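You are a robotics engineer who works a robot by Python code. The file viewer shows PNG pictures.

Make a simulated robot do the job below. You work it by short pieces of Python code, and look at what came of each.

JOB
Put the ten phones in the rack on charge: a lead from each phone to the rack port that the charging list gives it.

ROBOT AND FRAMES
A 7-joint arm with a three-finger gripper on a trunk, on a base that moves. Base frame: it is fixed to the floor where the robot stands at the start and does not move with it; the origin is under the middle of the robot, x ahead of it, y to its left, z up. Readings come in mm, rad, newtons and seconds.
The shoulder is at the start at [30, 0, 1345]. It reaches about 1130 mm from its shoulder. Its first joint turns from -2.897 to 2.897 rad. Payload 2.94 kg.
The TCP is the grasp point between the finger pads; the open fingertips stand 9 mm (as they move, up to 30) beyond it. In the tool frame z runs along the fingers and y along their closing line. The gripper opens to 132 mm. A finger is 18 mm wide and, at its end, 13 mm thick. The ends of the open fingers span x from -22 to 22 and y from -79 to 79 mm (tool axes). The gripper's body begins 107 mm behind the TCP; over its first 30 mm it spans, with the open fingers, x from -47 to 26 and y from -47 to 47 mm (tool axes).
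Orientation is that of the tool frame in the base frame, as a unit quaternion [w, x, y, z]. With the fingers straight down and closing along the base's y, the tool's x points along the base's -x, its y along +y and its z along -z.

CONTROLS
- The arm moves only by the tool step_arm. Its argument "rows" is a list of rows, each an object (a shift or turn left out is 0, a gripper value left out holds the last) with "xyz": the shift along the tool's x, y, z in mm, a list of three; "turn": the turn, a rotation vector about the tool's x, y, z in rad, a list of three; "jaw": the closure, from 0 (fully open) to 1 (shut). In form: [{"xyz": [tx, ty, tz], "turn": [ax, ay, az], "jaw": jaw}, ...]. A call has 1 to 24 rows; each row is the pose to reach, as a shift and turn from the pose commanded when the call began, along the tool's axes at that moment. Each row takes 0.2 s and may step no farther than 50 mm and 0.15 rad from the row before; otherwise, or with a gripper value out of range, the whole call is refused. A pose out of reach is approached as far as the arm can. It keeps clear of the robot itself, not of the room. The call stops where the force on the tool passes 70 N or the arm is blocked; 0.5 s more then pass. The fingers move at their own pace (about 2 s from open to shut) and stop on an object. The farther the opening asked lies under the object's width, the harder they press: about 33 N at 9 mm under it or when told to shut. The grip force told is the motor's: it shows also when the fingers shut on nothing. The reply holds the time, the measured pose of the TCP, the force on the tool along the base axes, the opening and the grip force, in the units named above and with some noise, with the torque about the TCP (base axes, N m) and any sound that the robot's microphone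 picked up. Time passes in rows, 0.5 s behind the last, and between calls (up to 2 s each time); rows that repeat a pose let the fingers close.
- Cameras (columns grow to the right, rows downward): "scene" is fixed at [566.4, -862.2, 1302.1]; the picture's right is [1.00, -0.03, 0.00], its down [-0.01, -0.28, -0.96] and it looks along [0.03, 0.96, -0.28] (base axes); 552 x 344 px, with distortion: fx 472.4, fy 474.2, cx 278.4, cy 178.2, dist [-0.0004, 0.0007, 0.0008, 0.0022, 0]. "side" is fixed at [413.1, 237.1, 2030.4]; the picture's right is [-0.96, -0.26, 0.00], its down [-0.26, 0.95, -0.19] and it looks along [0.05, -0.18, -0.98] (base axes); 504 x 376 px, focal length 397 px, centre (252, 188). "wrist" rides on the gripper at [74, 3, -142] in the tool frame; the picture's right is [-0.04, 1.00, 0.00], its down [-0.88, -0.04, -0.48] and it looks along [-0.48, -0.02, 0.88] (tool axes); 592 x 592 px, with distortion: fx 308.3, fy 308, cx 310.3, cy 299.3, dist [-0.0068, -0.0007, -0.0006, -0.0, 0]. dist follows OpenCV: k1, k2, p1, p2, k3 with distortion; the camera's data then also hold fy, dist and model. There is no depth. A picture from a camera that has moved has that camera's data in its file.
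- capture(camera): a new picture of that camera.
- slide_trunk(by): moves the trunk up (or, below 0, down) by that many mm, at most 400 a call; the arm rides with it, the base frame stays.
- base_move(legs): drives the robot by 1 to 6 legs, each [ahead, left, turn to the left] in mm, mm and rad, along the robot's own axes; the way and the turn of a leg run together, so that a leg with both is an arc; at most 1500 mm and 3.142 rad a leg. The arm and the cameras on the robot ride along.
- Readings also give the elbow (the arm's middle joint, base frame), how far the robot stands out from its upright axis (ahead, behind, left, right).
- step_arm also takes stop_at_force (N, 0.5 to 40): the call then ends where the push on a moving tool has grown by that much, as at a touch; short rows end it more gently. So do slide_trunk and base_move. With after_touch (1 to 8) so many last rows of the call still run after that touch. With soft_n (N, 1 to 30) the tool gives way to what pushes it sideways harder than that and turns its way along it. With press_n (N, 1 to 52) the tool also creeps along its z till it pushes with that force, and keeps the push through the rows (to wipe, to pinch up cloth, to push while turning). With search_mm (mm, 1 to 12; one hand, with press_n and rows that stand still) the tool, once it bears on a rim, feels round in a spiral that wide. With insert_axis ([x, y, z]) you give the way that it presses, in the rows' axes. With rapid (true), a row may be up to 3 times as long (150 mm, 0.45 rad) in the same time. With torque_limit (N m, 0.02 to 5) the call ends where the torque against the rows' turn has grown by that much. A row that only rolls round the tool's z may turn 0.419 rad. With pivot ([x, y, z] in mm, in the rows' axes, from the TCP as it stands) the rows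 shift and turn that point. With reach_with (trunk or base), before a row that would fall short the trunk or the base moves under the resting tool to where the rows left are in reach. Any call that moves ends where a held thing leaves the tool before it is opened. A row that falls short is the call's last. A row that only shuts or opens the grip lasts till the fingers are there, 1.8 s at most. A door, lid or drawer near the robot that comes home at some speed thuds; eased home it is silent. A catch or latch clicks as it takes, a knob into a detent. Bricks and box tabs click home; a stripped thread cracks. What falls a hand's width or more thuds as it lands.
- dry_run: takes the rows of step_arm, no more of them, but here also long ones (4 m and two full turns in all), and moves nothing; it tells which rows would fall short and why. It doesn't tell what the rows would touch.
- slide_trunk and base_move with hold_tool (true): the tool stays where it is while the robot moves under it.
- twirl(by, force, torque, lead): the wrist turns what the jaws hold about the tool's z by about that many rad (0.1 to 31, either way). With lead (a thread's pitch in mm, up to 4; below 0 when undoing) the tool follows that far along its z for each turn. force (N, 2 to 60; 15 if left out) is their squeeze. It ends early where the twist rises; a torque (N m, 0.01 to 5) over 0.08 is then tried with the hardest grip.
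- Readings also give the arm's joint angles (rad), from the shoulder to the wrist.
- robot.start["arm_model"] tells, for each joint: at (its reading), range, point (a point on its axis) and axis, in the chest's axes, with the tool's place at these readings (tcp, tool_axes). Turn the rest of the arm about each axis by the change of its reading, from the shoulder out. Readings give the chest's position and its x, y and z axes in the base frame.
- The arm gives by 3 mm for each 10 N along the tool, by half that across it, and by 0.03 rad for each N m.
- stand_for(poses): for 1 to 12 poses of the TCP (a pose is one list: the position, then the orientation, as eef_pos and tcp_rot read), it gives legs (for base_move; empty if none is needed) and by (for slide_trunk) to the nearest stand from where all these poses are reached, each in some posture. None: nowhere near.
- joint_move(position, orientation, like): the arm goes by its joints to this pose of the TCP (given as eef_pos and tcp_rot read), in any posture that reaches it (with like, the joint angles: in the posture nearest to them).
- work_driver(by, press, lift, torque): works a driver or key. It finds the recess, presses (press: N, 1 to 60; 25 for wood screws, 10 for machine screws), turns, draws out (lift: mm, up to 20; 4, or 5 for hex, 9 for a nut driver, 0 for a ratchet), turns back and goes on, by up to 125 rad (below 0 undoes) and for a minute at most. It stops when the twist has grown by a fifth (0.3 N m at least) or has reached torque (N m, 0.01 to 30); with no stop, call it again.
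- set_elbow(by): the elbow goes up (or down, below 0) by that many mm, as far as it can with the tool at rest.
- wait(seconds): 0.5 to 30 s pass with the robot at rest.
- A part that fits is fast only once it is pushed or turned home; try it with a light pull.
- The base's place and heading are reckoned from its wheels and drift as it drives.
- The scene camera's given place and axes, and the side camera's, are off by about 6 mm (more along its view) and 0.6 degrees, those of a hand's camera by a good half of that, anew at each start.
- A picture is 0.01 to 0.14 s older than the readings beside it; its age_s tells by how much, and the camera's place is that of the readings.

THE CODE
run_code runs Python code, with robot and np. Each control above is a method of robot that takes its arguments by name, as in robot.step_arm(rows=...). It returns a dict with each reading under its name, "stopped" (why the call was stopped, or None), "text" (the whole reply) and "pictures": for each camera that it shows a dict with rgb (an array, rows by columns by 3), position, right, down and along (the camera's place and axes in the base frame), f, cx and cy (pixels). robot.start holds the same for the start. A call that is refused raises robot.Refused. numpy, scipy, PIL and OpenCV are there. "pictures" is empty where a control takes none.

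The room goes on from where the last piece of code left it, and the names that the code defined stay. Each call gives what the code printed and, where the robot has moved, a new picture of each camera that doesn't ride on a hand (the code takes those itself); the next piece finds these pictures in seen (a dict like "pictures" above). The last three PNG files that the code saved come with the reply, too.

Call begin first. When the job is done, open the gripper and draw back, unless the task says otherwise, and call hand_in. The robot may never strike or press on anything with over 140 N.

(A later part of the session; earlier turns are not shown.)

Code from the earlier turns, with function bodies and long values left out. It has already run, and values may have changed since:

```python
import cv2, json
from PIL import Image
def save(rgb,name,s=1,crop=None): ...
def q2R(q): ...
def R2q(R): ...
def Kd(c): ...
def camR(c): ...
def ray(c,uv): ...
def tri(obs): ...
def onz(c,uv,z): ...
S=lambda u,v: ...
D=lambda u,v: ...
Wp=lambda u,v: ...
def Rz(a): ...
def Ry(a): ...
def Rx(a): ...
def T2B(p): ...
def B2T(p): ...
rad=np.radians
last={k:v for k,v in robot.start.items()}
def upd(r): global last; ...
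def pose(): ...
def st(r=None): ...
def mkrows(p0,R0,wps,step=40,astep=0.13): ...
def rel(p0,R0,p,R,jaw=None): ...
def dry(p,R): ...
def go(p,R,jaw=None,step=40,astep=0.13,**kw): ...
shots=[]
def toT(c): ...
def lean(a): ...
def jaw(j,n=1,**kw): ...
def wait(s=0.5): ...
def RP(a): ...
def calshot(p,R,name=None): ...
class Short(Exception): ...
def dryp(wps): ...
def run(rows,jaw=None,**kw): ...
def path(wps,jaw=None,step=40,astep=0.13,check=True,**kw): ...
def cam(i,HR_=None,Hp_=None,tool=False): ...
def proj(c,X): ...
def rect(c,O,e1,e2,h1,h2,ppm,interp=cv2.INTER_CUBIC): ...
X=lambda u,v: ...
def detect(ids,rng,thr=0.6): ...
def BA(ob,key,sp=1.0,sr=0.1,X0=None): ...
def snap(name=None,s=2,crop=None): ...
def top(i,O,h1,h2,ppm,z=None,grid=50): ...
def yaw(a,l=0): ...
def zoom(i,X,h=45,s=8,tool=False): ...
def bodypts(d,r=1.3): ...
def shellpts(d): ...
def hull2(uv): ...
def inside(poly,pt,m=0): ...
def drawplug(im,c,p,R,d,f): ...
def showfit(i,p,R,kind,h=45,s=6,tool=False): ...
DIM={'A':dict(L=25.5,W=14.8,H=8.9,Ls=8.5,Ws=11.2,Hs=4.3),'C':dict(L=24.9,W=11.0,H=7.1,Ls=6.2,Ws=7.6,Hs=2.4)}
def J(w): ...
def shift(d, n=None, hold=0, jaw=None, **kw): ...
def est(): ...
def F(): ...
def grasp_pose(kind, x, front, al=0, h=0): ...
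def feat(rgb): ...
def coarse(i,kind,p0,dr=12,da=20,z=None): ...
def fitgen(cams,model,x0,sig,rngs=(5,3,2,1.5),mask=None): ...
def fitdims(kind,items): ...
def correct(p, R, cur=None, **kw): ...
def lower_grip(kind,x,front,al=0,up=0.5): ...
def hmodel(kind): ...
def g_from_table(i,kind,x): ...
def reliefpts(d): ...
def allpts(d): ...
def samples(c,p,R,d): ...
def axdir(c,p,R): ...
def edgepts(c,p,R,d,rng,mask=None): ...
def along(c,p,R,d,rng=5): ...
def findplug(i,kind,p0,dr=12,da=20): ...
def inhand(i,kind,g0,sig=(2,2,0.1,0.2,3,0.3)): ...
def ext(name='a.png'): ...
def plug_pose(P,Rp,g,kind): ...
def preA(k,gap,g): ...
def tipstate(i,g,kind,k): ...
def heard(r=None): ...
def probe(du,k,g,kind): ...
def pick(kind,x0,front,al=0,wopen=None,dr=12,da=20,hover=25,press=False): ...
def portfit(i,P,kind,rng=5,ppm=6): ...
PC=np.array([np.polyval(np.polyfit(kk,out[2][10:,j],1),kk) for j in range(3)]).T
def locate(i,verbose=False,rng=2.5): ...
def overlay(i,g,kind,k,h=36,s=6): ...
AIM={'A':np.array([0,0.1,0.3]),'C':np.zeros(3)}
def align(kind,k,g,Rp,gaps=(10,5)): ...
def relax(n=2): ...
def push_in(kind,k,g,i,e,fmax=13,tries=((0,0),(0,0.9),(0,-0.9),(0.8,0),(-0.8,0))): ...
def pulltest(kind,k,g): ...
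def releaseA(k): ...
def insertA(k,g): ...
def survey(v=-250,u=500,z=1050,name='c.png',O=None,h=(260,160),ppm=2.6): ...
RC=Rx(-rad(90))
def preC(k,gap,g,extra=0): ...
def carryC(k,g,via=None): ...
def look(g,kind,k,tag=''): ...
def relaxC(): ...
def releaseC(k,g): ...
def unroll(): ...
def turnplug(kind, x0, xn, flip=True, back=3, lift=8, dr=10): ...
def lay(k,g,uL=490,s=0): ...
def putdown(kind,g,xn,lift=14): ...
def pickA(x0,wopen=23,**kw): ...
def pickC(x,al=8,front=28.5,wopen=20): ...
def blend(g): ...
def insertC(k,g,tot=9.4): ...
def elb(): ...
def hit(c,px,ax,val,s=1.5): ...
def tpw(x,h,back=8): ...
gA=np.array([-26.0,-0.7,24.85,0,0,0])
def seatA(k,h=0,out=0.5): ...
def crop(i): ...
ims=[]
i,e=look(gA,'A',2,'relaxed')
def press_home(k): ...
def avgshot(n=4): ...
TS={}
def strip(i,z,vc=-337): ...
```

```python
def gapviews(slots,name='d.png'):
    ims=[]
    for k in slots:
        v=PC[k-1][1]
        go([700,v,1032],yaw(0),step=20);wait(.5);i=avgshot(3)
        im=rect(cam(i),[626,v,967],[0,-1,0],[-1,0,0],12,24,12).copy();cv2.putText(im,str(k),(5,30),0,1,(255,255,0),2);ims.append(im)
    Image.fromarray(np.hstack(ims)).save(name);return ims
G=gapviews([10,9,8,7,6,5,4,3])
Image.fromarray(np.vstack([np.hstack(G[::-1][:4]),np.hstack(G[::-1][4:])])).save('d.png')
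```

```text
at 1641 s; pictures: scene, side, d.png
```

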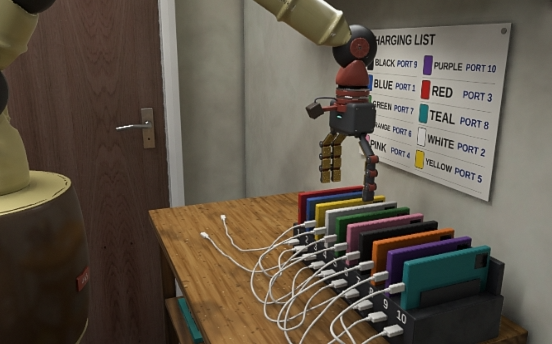

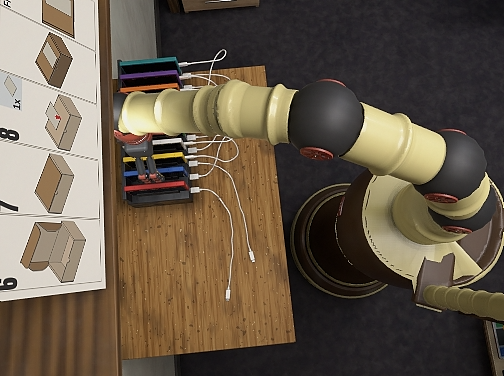

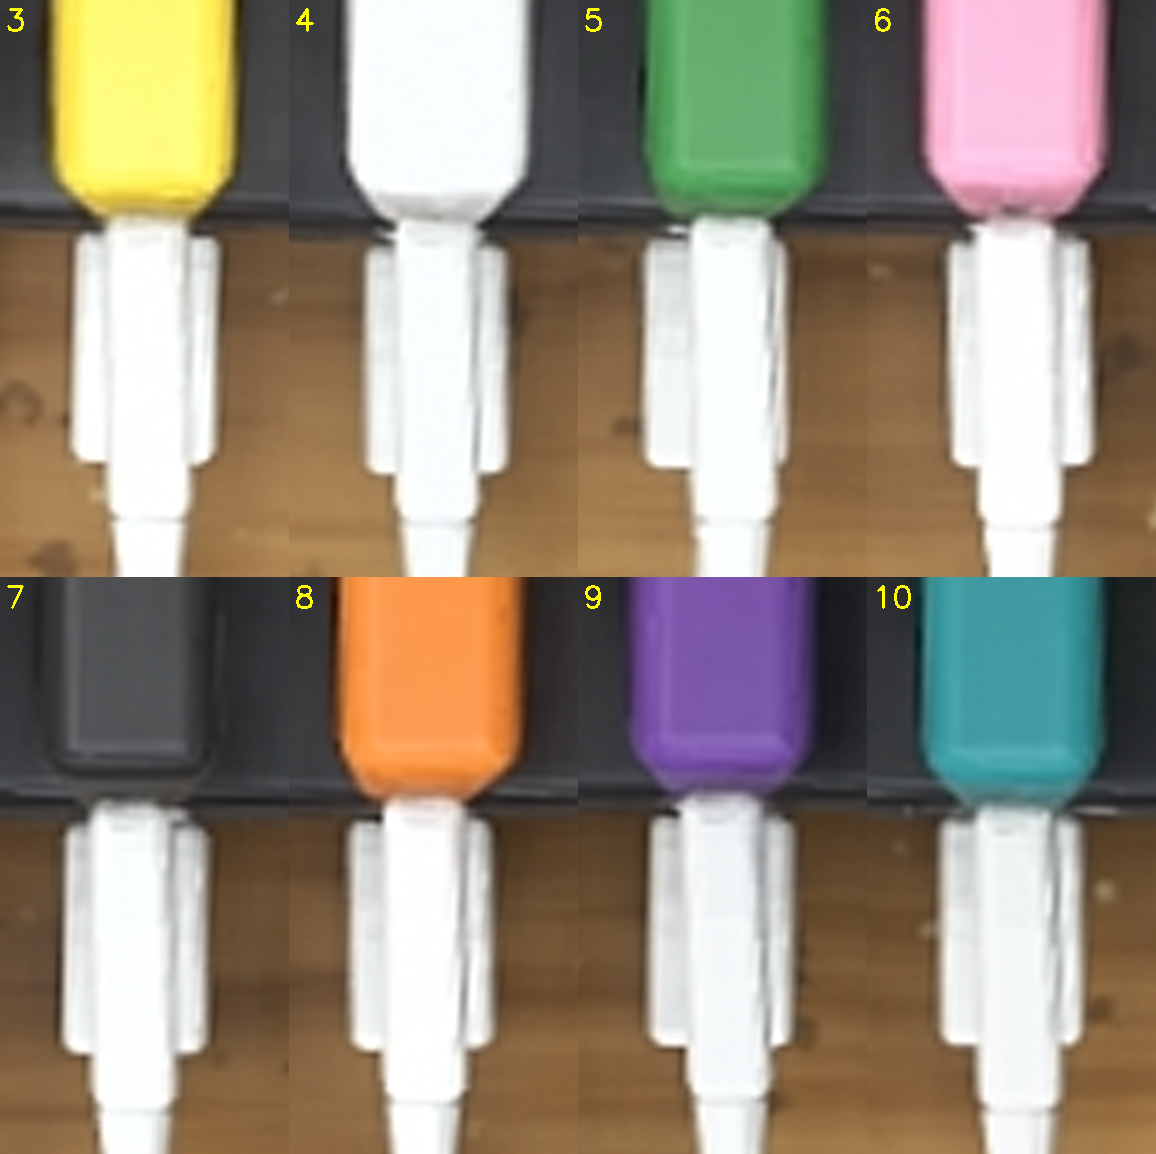

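```python
v=PC[5][1]
go([640,-300,1060],yaw(0),step=20);go([604,v,1060],yaw(0),step=20);jaw(J(15))
go([604,v,1006],yaw(0),step=8,stop_at_force=3);wait(.5);st()
p,R,i=est();print(p)
def plugv(i,k):
    c=cam(i);im=rect(c,[619,PC[k-1][1],969.7],[0,-1,0],[-1,0,0],20,22,12).copy()
    p=shots[i]['tp'];x=int((PC[k-1][1]+20-(p[1]-0.6))*12);cv2.line(im,(x,0),(x,im.shape[0]),(255,0,0),1);return im
Image.fromarray(plugv(i,6)).save('a.png');save(shots[i]['rgb'],'b.png',3,(200,160,460,420))
```

```text
t 1650.0 p [ 602.95 -357.43 1006.3 ] z [-0. -0. -1.] x [-1.  0.  0.] F [ 0.75 -0.29  0.3 ] w 14.9 gf 0.1 stop None q [ 0.17  0.49  0.53  1.23 -0.01  0.89 -0.54]
[ 603.53 -356.9  1007.43]
at 1650 s; pictures: scene, side, a.png, b.png
```

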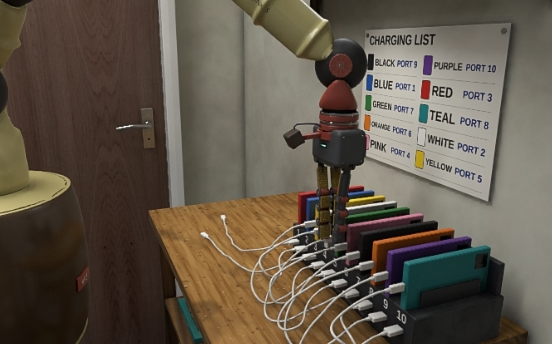

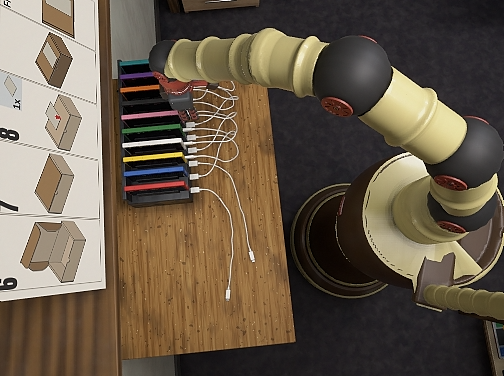

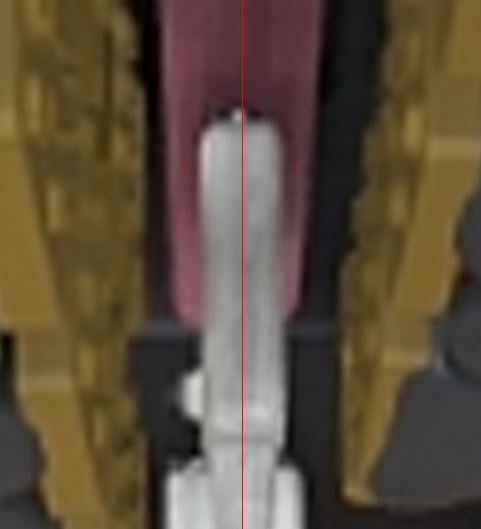

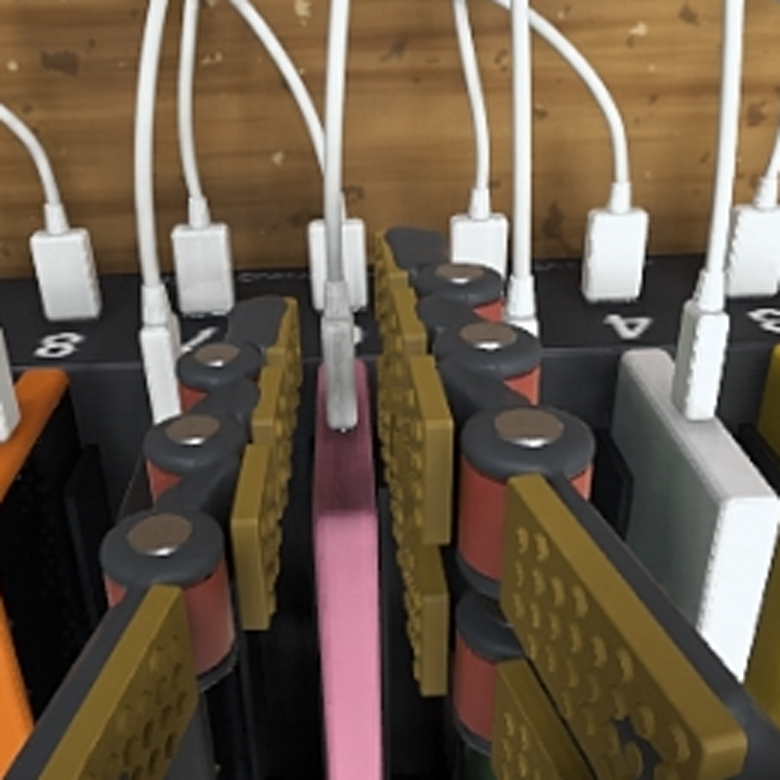

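```python
def crop2(i): return cv2.resize(shots[i]['rgb'][250:345,272:356],None,fx=5,fy=5,interpolation=cv2.INTER_CUBIC)
correct(np.array([606,v+0.5,985]),yaw(0),stop_at_force=3);st()
if last['stopped']: raise Short('touch')
p,R,i=est();print(p);ims=[crop2(i)]
jaw(1);st();relax();st();i=snap();ims.append(crop2(i))
shift([6,0,0],15,hold=2,stop_at_force=13);st();print(heard(),B2T(last['wrist_torque']));i=snap();ims.append(crop2(i))
relax(4);st();i=snap();ims.append(crop2(i))
Image.fromarray(np.hstack(ims)).save('d.png')
```

```text
t 1651.6 p [ 606.04 -356.37  984.7 ] z [ 0.  0. -1.] x [-1. -0. -0.] F [ 0.49 -0.94  0.4 ] w 14.9 gf 0.0 stop None q [ 0.17  0.52  0.54  1.22  0.01  0.86 -0.55]
[ 606.61 -356.83  985.78]
t 1652.8 p [ 606.11 -356.18  984.8 ] z [-0.  0. -1.] x [-1.  0.  0.] F [-0.07 -0.19 -0.8 ] w 7.0 gf 33.0 stop None q [ 0.17  0.52  0.54  1.22  0.01  0.86 -0.54]
t 1653.3 p [ 606.08 -356.27  984.8 ] z [-0.  0. -1.] x [-1.  0.  0.] F [-0.44  0.81  1.  ] w 7.0 gf 33.0 stop None q [ 0.17  0.52  0.54  1.22  0.01  0.86 -0.54]
t 1656.6 p [ 607.58 -357.39  985.2 ] z [-0.  0. -1.] x [-1.  0.  0.] F [-3.54  0.83  3.7 ] w 7.0 gf 32.4 stop stopped in row 14: the force on the tool changed by as much as was asked; the commanded pose now lies on the row's line, as far along as the tool got q [ 0.17  0.53  0.53  1.22  0.01  0.87 -0.54]
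[] [ 0.02 -0.01  0.04]
t 1658.3 p [ 607.61 -357.29  985.3 ] z [-0.  0. -1.] x [-1.  0.  0.] F [ 0.01 -0.54  0.4 ] w 7.0 gf 32.8 stop None q [ 0.17  0.52  0.53  1.22  0.01  0.87 -0.54]
at 1658 s; pictures: scene, side, d.png
```

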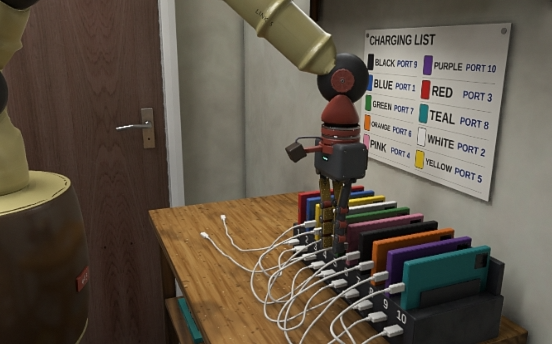

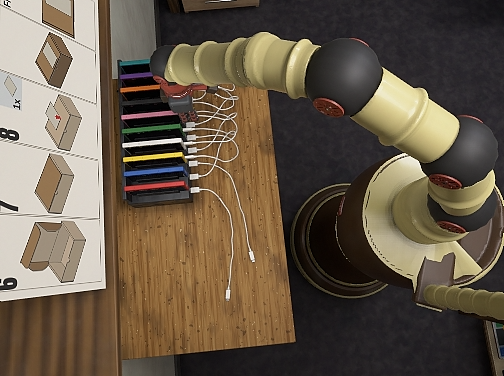

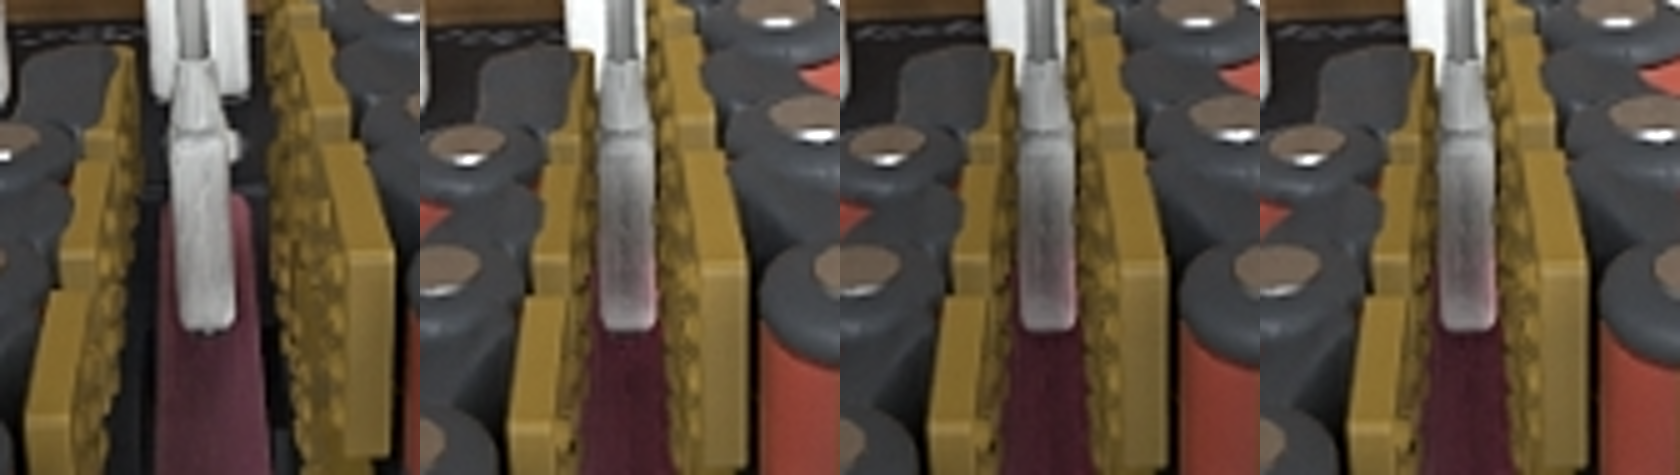

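```python
jaw(J(15));shift([-1.5,0,25],5,stop_at_force=3);st()
if last['stopped']: raise Short('touch')
shift([-5,0,50],4);jaw(J(130))
G=gapviews([7,6,5])
```

```text
t 1660.7 p [ 605.53 -356.6  1010.7 ] z [-0.  0. -1.] x [-1.  0.  0.] F [-0.04  0.45  0.3 ] w 14.8 gf 0.0 stop None q [ 0.17  0.49  0.52  1.23  0.    0.9  -0.54]
at 1675 s; pictures: scene, side, d.png
```

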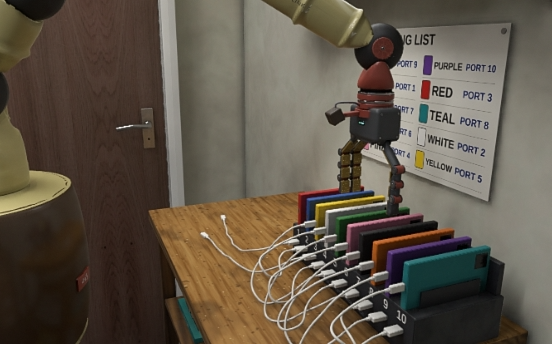

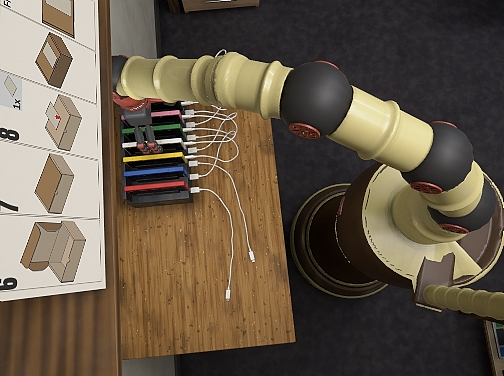

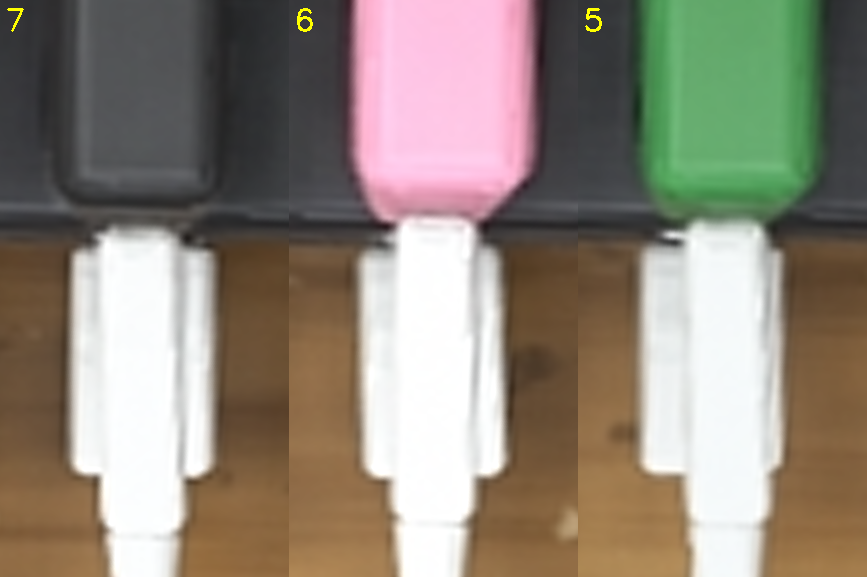

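```python
go([620,-250,1060],yaw(0));go([540,-50,1060],yaw(0))
i=survey(110,490,1030,O=[530,90],h=(150,110),ppm=4)
x1,info,im=findplug(i,'C',[552,158,85]);print(x1,info);Image.fromarray(im).save('a.png')
x3,info,im=findplug(i,'C',[470,58,100]);print(x3,info)
```

```text
[553.72 159.77  80.46] {'n': 49, 'rms': 0.34, 'sc': 0.81}
[471.    58.09 100.15] {'n': 56, 'rms': 0.26, 'sc': 0.85}
at 1680 s; pictures: scene, side, c.png, a.png
```

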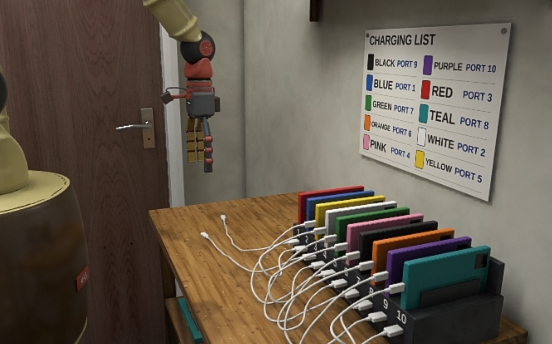

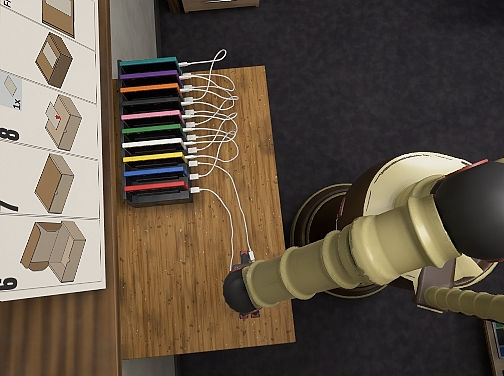

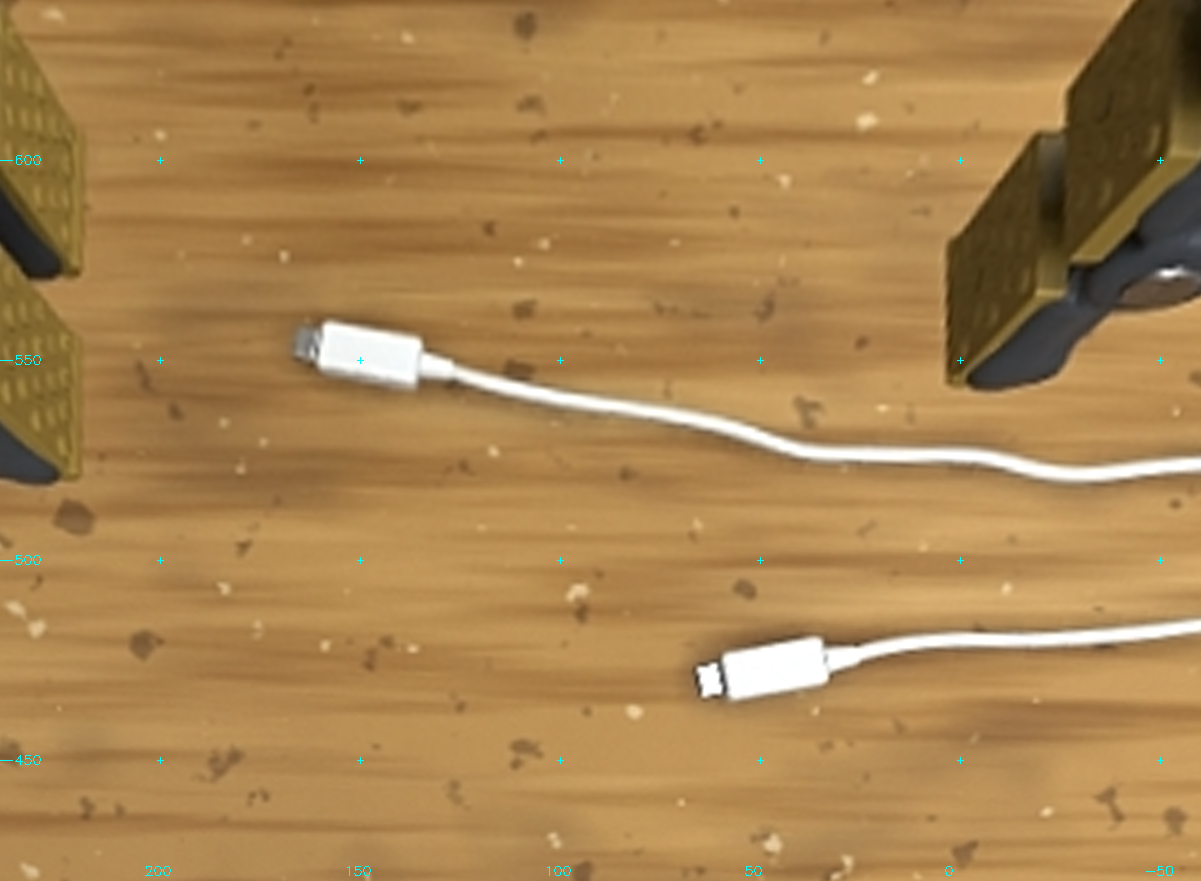

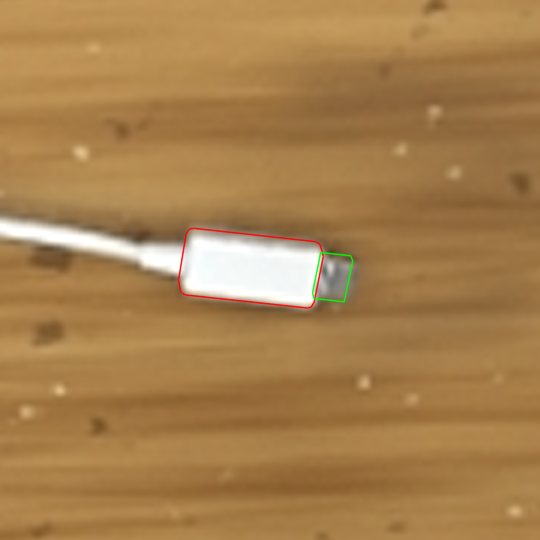

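```python
gC=blend(pickC(x1));print(gC);st()
Image.open('a.png').save('c.png')
carryC(2,gC);wait(.5);i,e=look(gC,'C',2);save(shots[i]['rgb'],'b.png',1.5);print(inhand(i,'C',gC)[:2]);ext('a.png');st()
```

```text
hover [552.87 160.34  79.58] {'n': 68, 'rms': 0.18, 'sc': 0.89}
touch True h -0.2 F [ 0.7   0.16 -0.1 ] g0 [-28.35  -0.29  32.42   8.09   0.     0.  ] {'n': 84, 'rms': 0.19, 'sc': 0.7}
shut 12.2 [-28.43  -0.72  32.4    7.97  -0.53   0.05] {'n': 83, 'rms': 0.25} [-0.19  0.22 -0.01]
lifted 12.2 [-28.46  -0.79  32.38   7.83  -0.8    0.1 ] {'n': 84, 'rms': 0.33}
[-28.04  -0.6   32.09   7.98   0.     0.  ]
t 1691.0 p [547.06 131.05 893.7 ] z [ 0.02  0.14 -0.99] x [-0.18 -0.97 -0.14] F [ 0.06 -0.13  0.  ] w 12.2 gf 33.0 stop None q [-0.57  0.28  0.83  1.52  0.29  0.47 -1.45]
 tip [-32.92  -1.27   0.28] ang [ 0.49 -0.16  1.97] F [0.21 0.71 0.16] M [ 0.02 -0.03 -0.01] C1C2 [] 
(array([-27.98,  -1.01,  32.08,   7.9 ,  -1.85,  -0.02]), {'n': 80, 'rms': 0.45})
t 1701.2 p [ 560.26 -170.85  963.6 ] z [ 0.17 -0.99 -0.01] x [-0.99 -0.17 -0.  ] F [ 0.15 -0.17 -0.8 ] w 12.2 gf 32.5 stop None q [-0.58  0.49  1.24  1.09 -1.53  1.58  1.25]
at 1701 s; pictures: scene, side, c.png, b.png, a.png
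```

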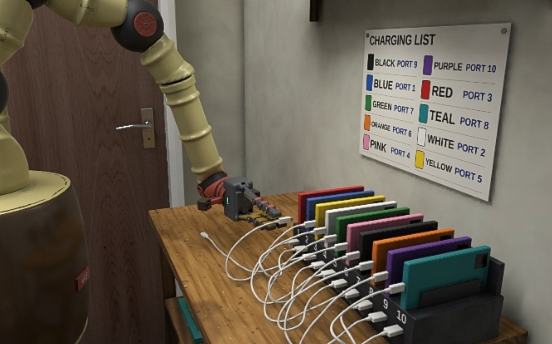

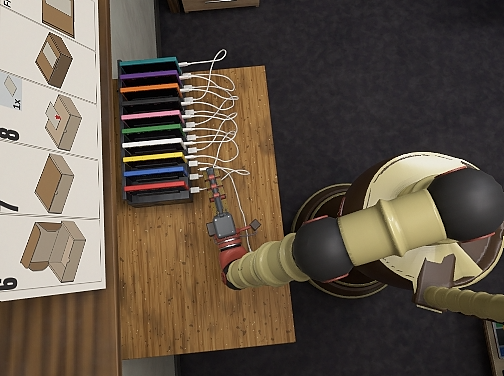

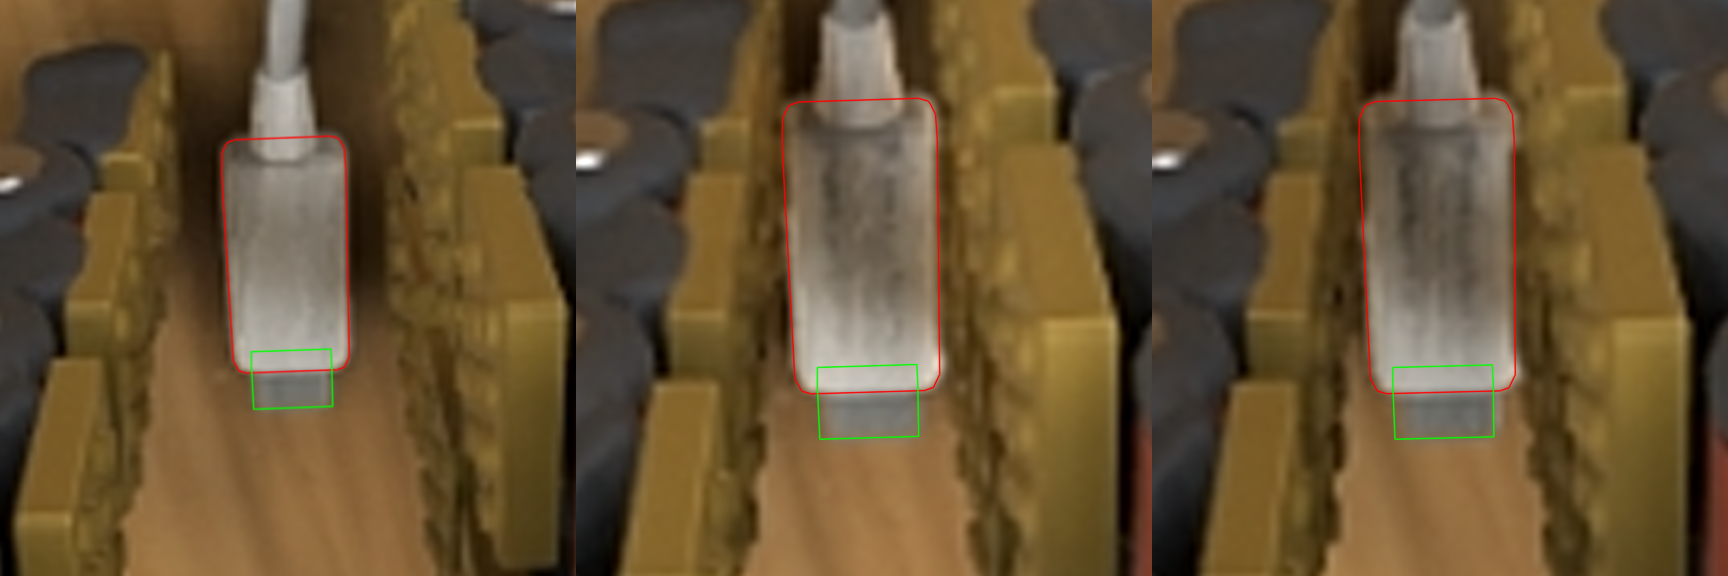

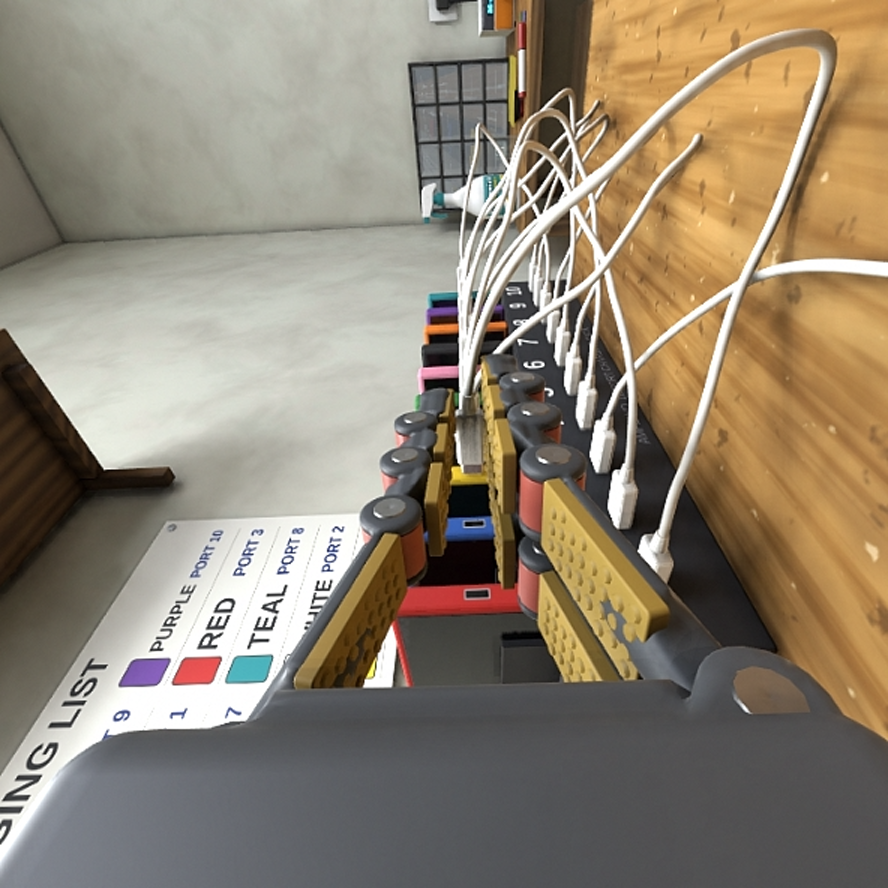

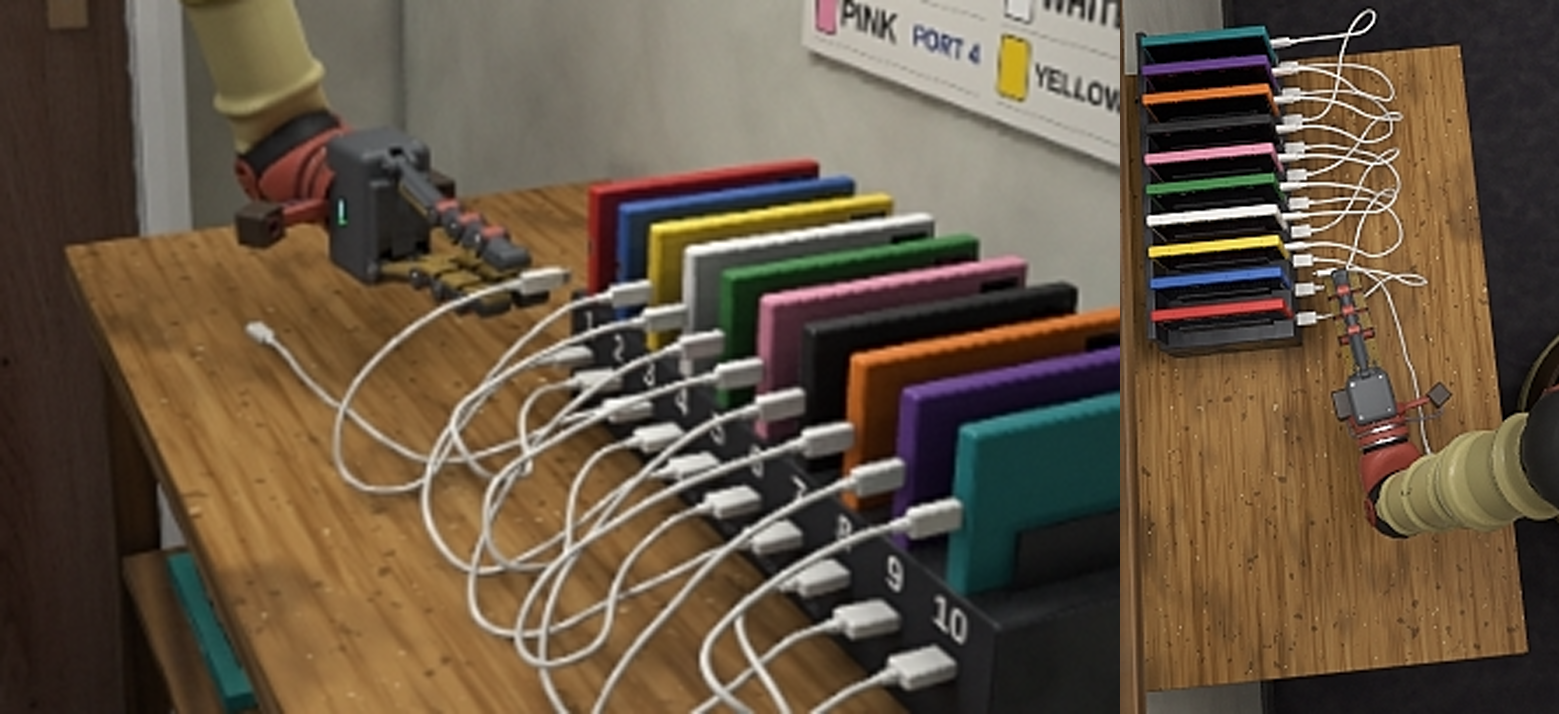

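```python
insertC(2,gC,tot=9.6);st()
```

```text
start tip [-32.92  -1.27   0.27] ang [ 0.49 -0.16  1.97] F [0.21 0.71 0.16] M [ 0.02 -0.03 -0.01] C1C2 [] 
gap15 tip [-15.19  -0.23  -0.27] ang [-0.02  0.14  1.9 ] F [-0.01 -0.85 -0.4 ] M [ 0.01  0.02 -0.03] C1C2 [] 
gap6 tip [-5.98  0.49 -0.1 ] ang [-0.14  0.15  1.38] F [-1.13 -0.42 -0.2 ] M [-0.01 -0.02 -0.04] C1C2 [] 
trim tip [-3.2  -0.7   0.28] ang [-0.06  0.24  1.42] F [ 0.08 -0.05 -0.37] M [0.   0.   0.04] C1 [] 
trim tip [-4.15 -0.18 -0.38] ang [-0.08  0.17  1.45] F [-0.22  0.    0.09] M [-0.01 -0.02  0.05] C1C2 [] 
trim tip [-2.72  0.34 -0.19] ang [-0.06  0.24  1.44] F [-0.01 -0.23 -0.29] M [0.01 0.02 0.02] C1 [] 
touch tip [ 3.25 -0.31  0.21] ang [-0.11  0.37  1.01] F [-1.46 -0.72 -2.3 ] M [0.02 0.06 0.  ] C1 [] STOP
push tip [ 6.55 -0.62 -0.02] ang [-0.38 -0.03  1.18] F [-5.82  0.75  0.4 ] M [-0.03 -0.02 -0.22] C1 ['heard: snap'] 
home tip [ 6.93 -0.71  0.01] ang [-0.43 -0.04  1.17] F [-7.31  1.12  1.3 ] M [-0.02 -0.03 -0.18] C1 [] 
relaxed tip [ 6.87 -0.07  0.24] ang [-0.3   0.05  1.52] F [-0.59 -0.37 -1.36] M [ 0.04  0.06 -0.04] C1 [] 
pull tip [ 6.87 -0.07  0.23] ang [-0.31  0.05  1.52] F [-0.98 -0.14 -1.5 ] M [ 0.04  0.03 -0.02] C1 [] 
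t 1726.3 p [ 520.26  -51.44 1069.7 ] z [ 0.  0. -1.] x [-1. -0. -0.] F [ 0.32 -0.55  0.2 ] w 20.7 gf 0.0 stop None q [-0.28 -0.1   0.81  1.6   0.01  0.82 -0.09]
at 1726 s; pictures: scene, side, a.png, b.png
```

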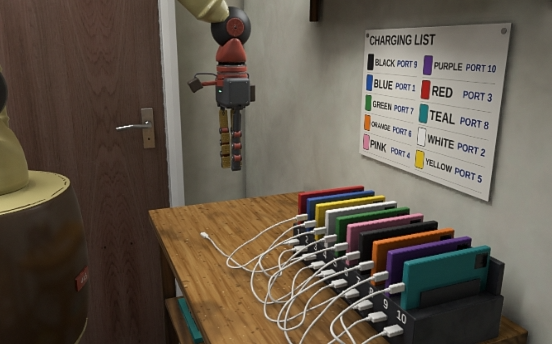

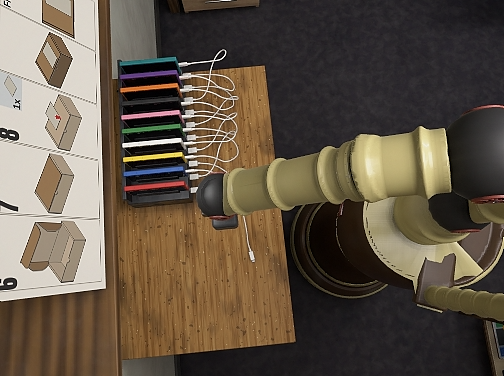

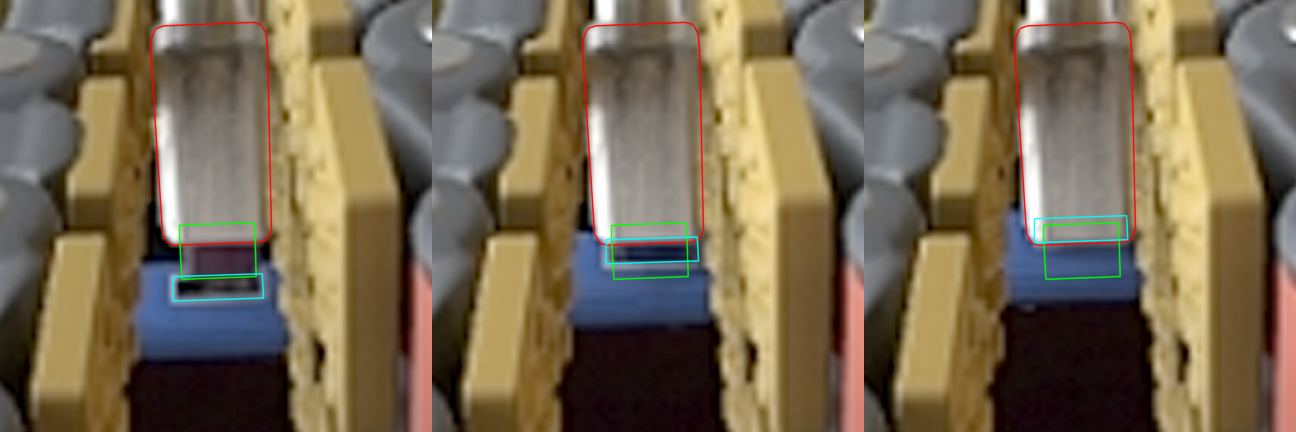

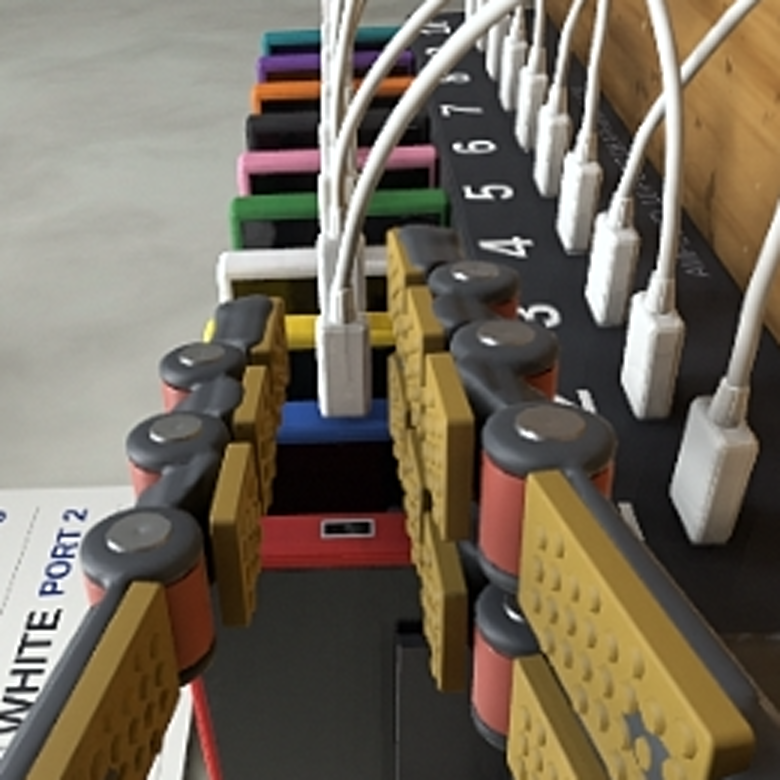

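```python
i=survey(0,470,1040,O=[520,-70],h=(200,120),ppm=3,name='d.png')
x3,info,im=findplug(i,'C',[471,58,100]);print(x3,info)
gC=blend(pickC(x3));print(gC);st()
Image.open('a.png').save('c.png')
carryC(1,gC);wait(.5);i,e=look(gC,'C',1);save(shots[i]['rgb'],'b.png',1.5);print(inhand(i,'C',gC)[:2]);ext('a.png');st()
```

```text
[471.02  57.81 101.33] {'n': 52, 'rms': 0.29, 'sc': 0.84}
hover [470.59  59.19  99.77] {'n': 70, 'rms': 0.15, 'sc': 0.91}
touch True h -0.5 F [-0.93  0.36  1.  ] g0 [-28.93  -0.2   32.12   7.88   0.     0.  ] {'n': 84, 'rms': 0.17, 'sc': 0.89}
shut 12.2 [-29.06  -0.57  32.12   7.74  -0.44   0.05] {'n': 83, 'rms': 0.35} [-0.06  0.28  0.12]
lifted 12.2 [-29.12  -0.6   32.12   7.63  -0.3    0.11] {'n': 82, 'rms': 0.37}
[-28.79  -0.6   31.97   7.78   0.     0.  ]
t 1740.2 p [476.43  28.28 893.5 ] z [-0.02  0.13 -0.99] x [ 0.16 -0.98 -0.13] F [-0.79 -0.66  0.1 ] w 12.2 gf 32.1 stop None q [-0.38  0.03  1.08  1.57  0.28  0.5  -1.98]
 tip [-34.31   1.71   0.34] ang [ 0.23 -0.13  2.01] F [0.21 0.51 0.48] M [-0.   -0.01  0.04] C1 [] 
(array([-28.63,  -0.87,  31.91,   7.72,  -1.82,   0.02]), {'n': 72, 'rms': 0.4})
t 1750.3 p [ 557.72 -128.81  963.4 ] z [ 0.17 -0.99 -0.  ] x [-0.99 -0.17 -0.  ] F [-0.33 -0.3   1.1 ] w 12.2 gf 32.8 stop None q [-0.66  0.49  1.26  1.03 -1.45  1.61  1.22]
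at 1750 s; pictures: scene, side, c.png, b.png, a.png
```

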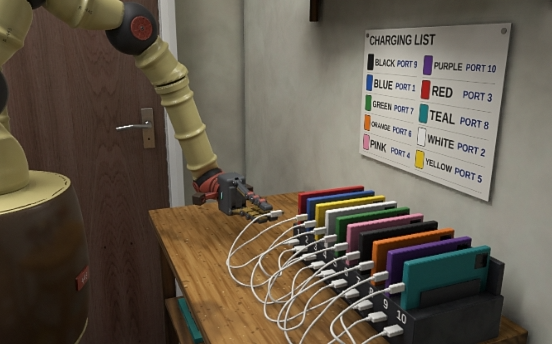

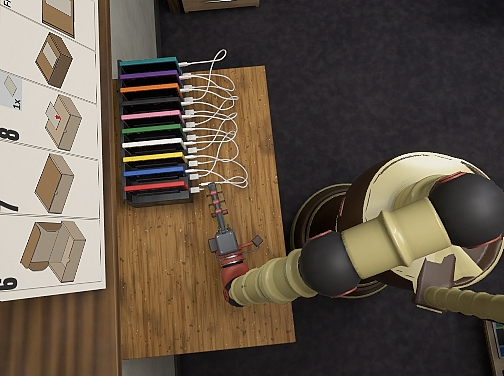

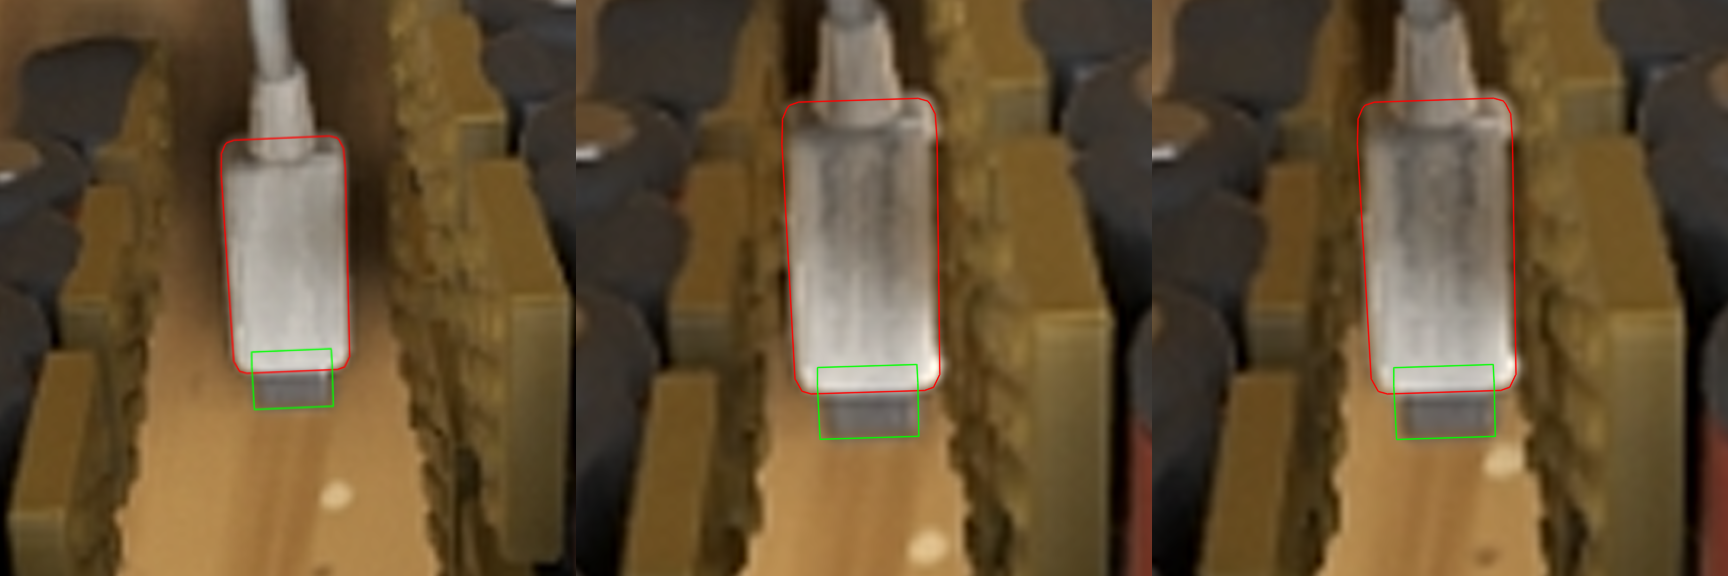

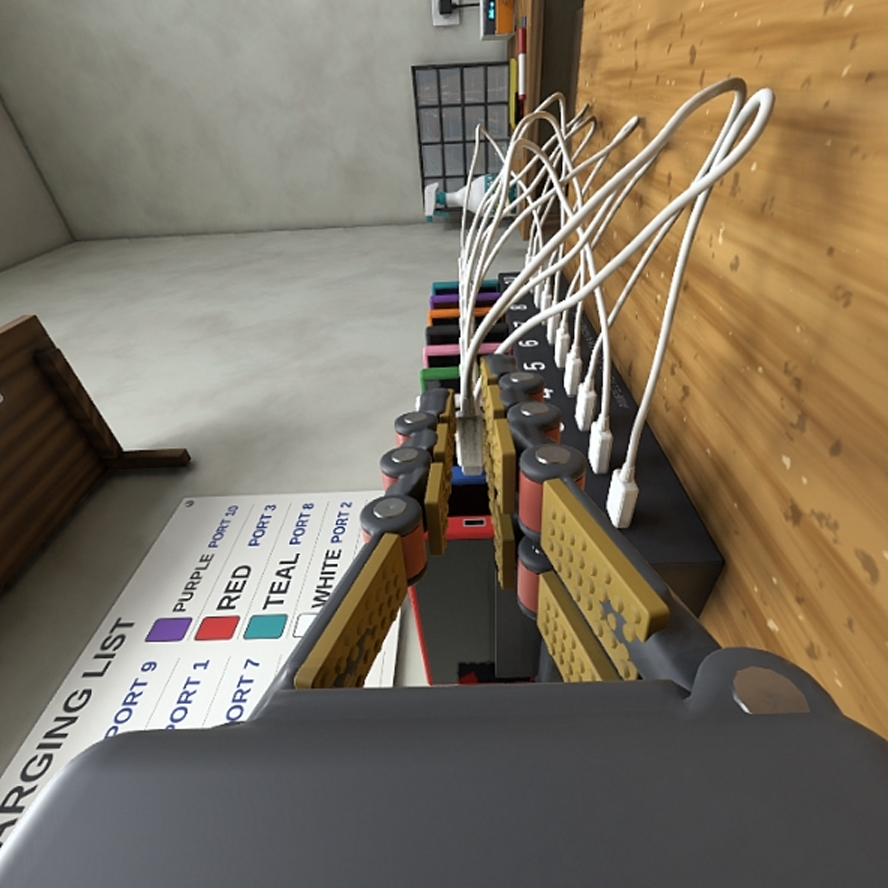

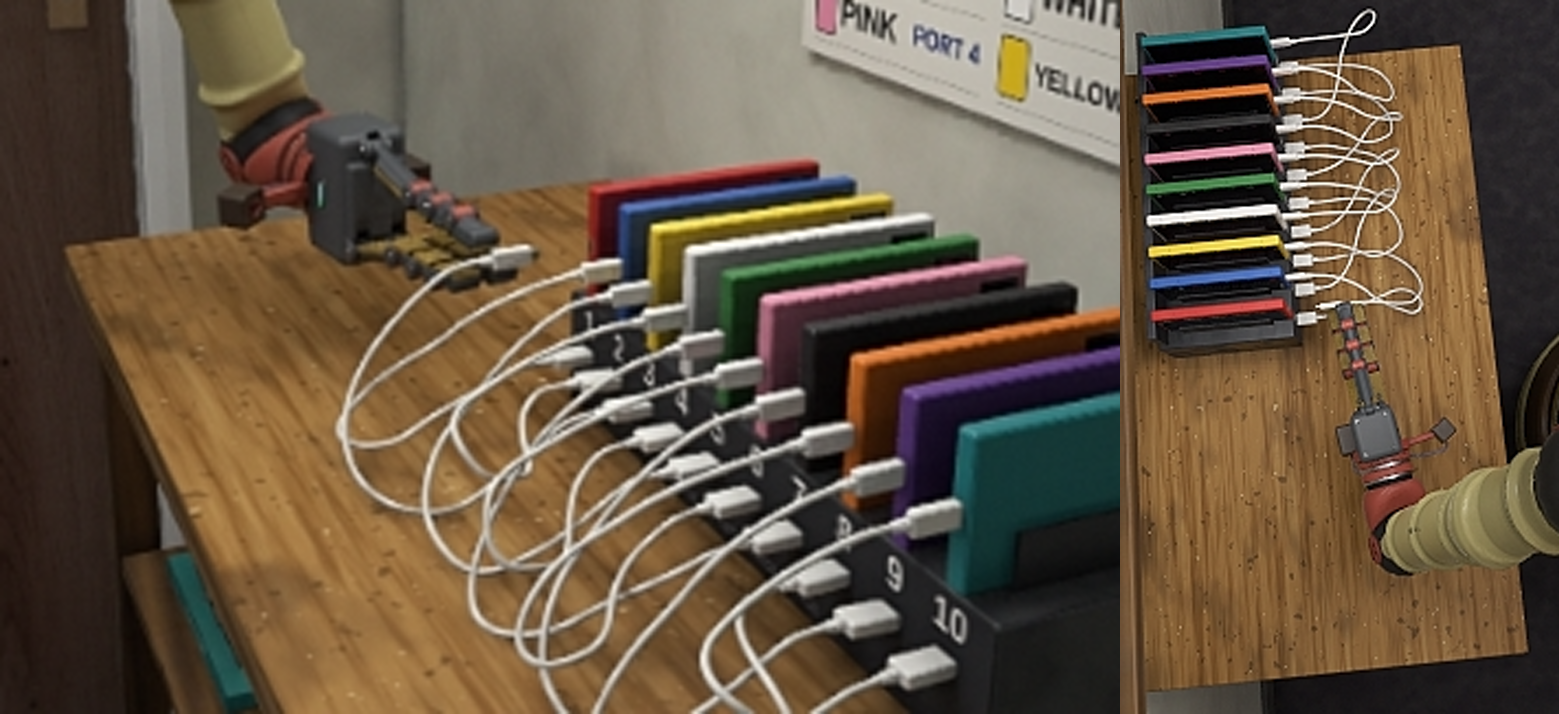

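```python
g=gC;k=1;Rp=Rz(rad(0.8))@RC
i,e=look(g,'C',k,'start')
for gap in (15,7):
    correct(*plug_pose(PC[k-1]+AIM['C']-[DIM['C']['Ls']+gap,0,0],Rp,g,'C'),cur=(shots[i]['tp'],shots[i]['tR2']),stop_at_force=4)
    if last['stopped']: raise Short('touch')
    i,e=look(g,'C',k,'gap%d'%gap)
for it in range(4):
    d=AIM['C']-e;d[0]=-5-e[0]
    if it and np.abs(d[1:]).max()<0.35: break
    shift(d*[0.8,0.7,0.7],1,hold=2);i,e=look(g,'C',k,'trim')
Image.fromarray(overlay(i,g,'C',k)).save('a.png')
```

```text
start tip [-34.31   1.71   0.33] ang [ 0.23 -0.13  2.01] F [0.21 0.51 0.48] M [-0.   -0.01  0.04] C1 [] 
gap15 tip [-14.72  -0.85  -0.09] ang [0.17 0.01 0.92] F [ 0.27  0.43 -0.1 ] M [ 0.02 -0.02  0.04] C1 [] 
gap7 tip [-7.24 -0.65  0.39] ang [-0.14  0.3   0.55] F [ 0.3  -0.33  0.  ] M [ 0.03 -0.04 -0.02] C1 [] 
trim tip [-5.   -0.5  -0.34] ang [-0.11  0.27  0.58] F [ 0.44  0.1  -0.12] M [ 0.04 -0.01  0.03] C1 [] 
trim tip [-4.91 -0.49 -0.28] ang [-0.12  0.28  0.58] F [-0.17  0.04 -0.22] M [0.01 0.02 0.01] C1 [] 
trim tip [-4.42 -0.    0.09] ang [-0.09  0.25  0.54] F [-0.29 -0.01 -0.13] M [-0.01  0.01 -0.01] C1 []
at 1755 s; pictures: scene, side, a.png
```

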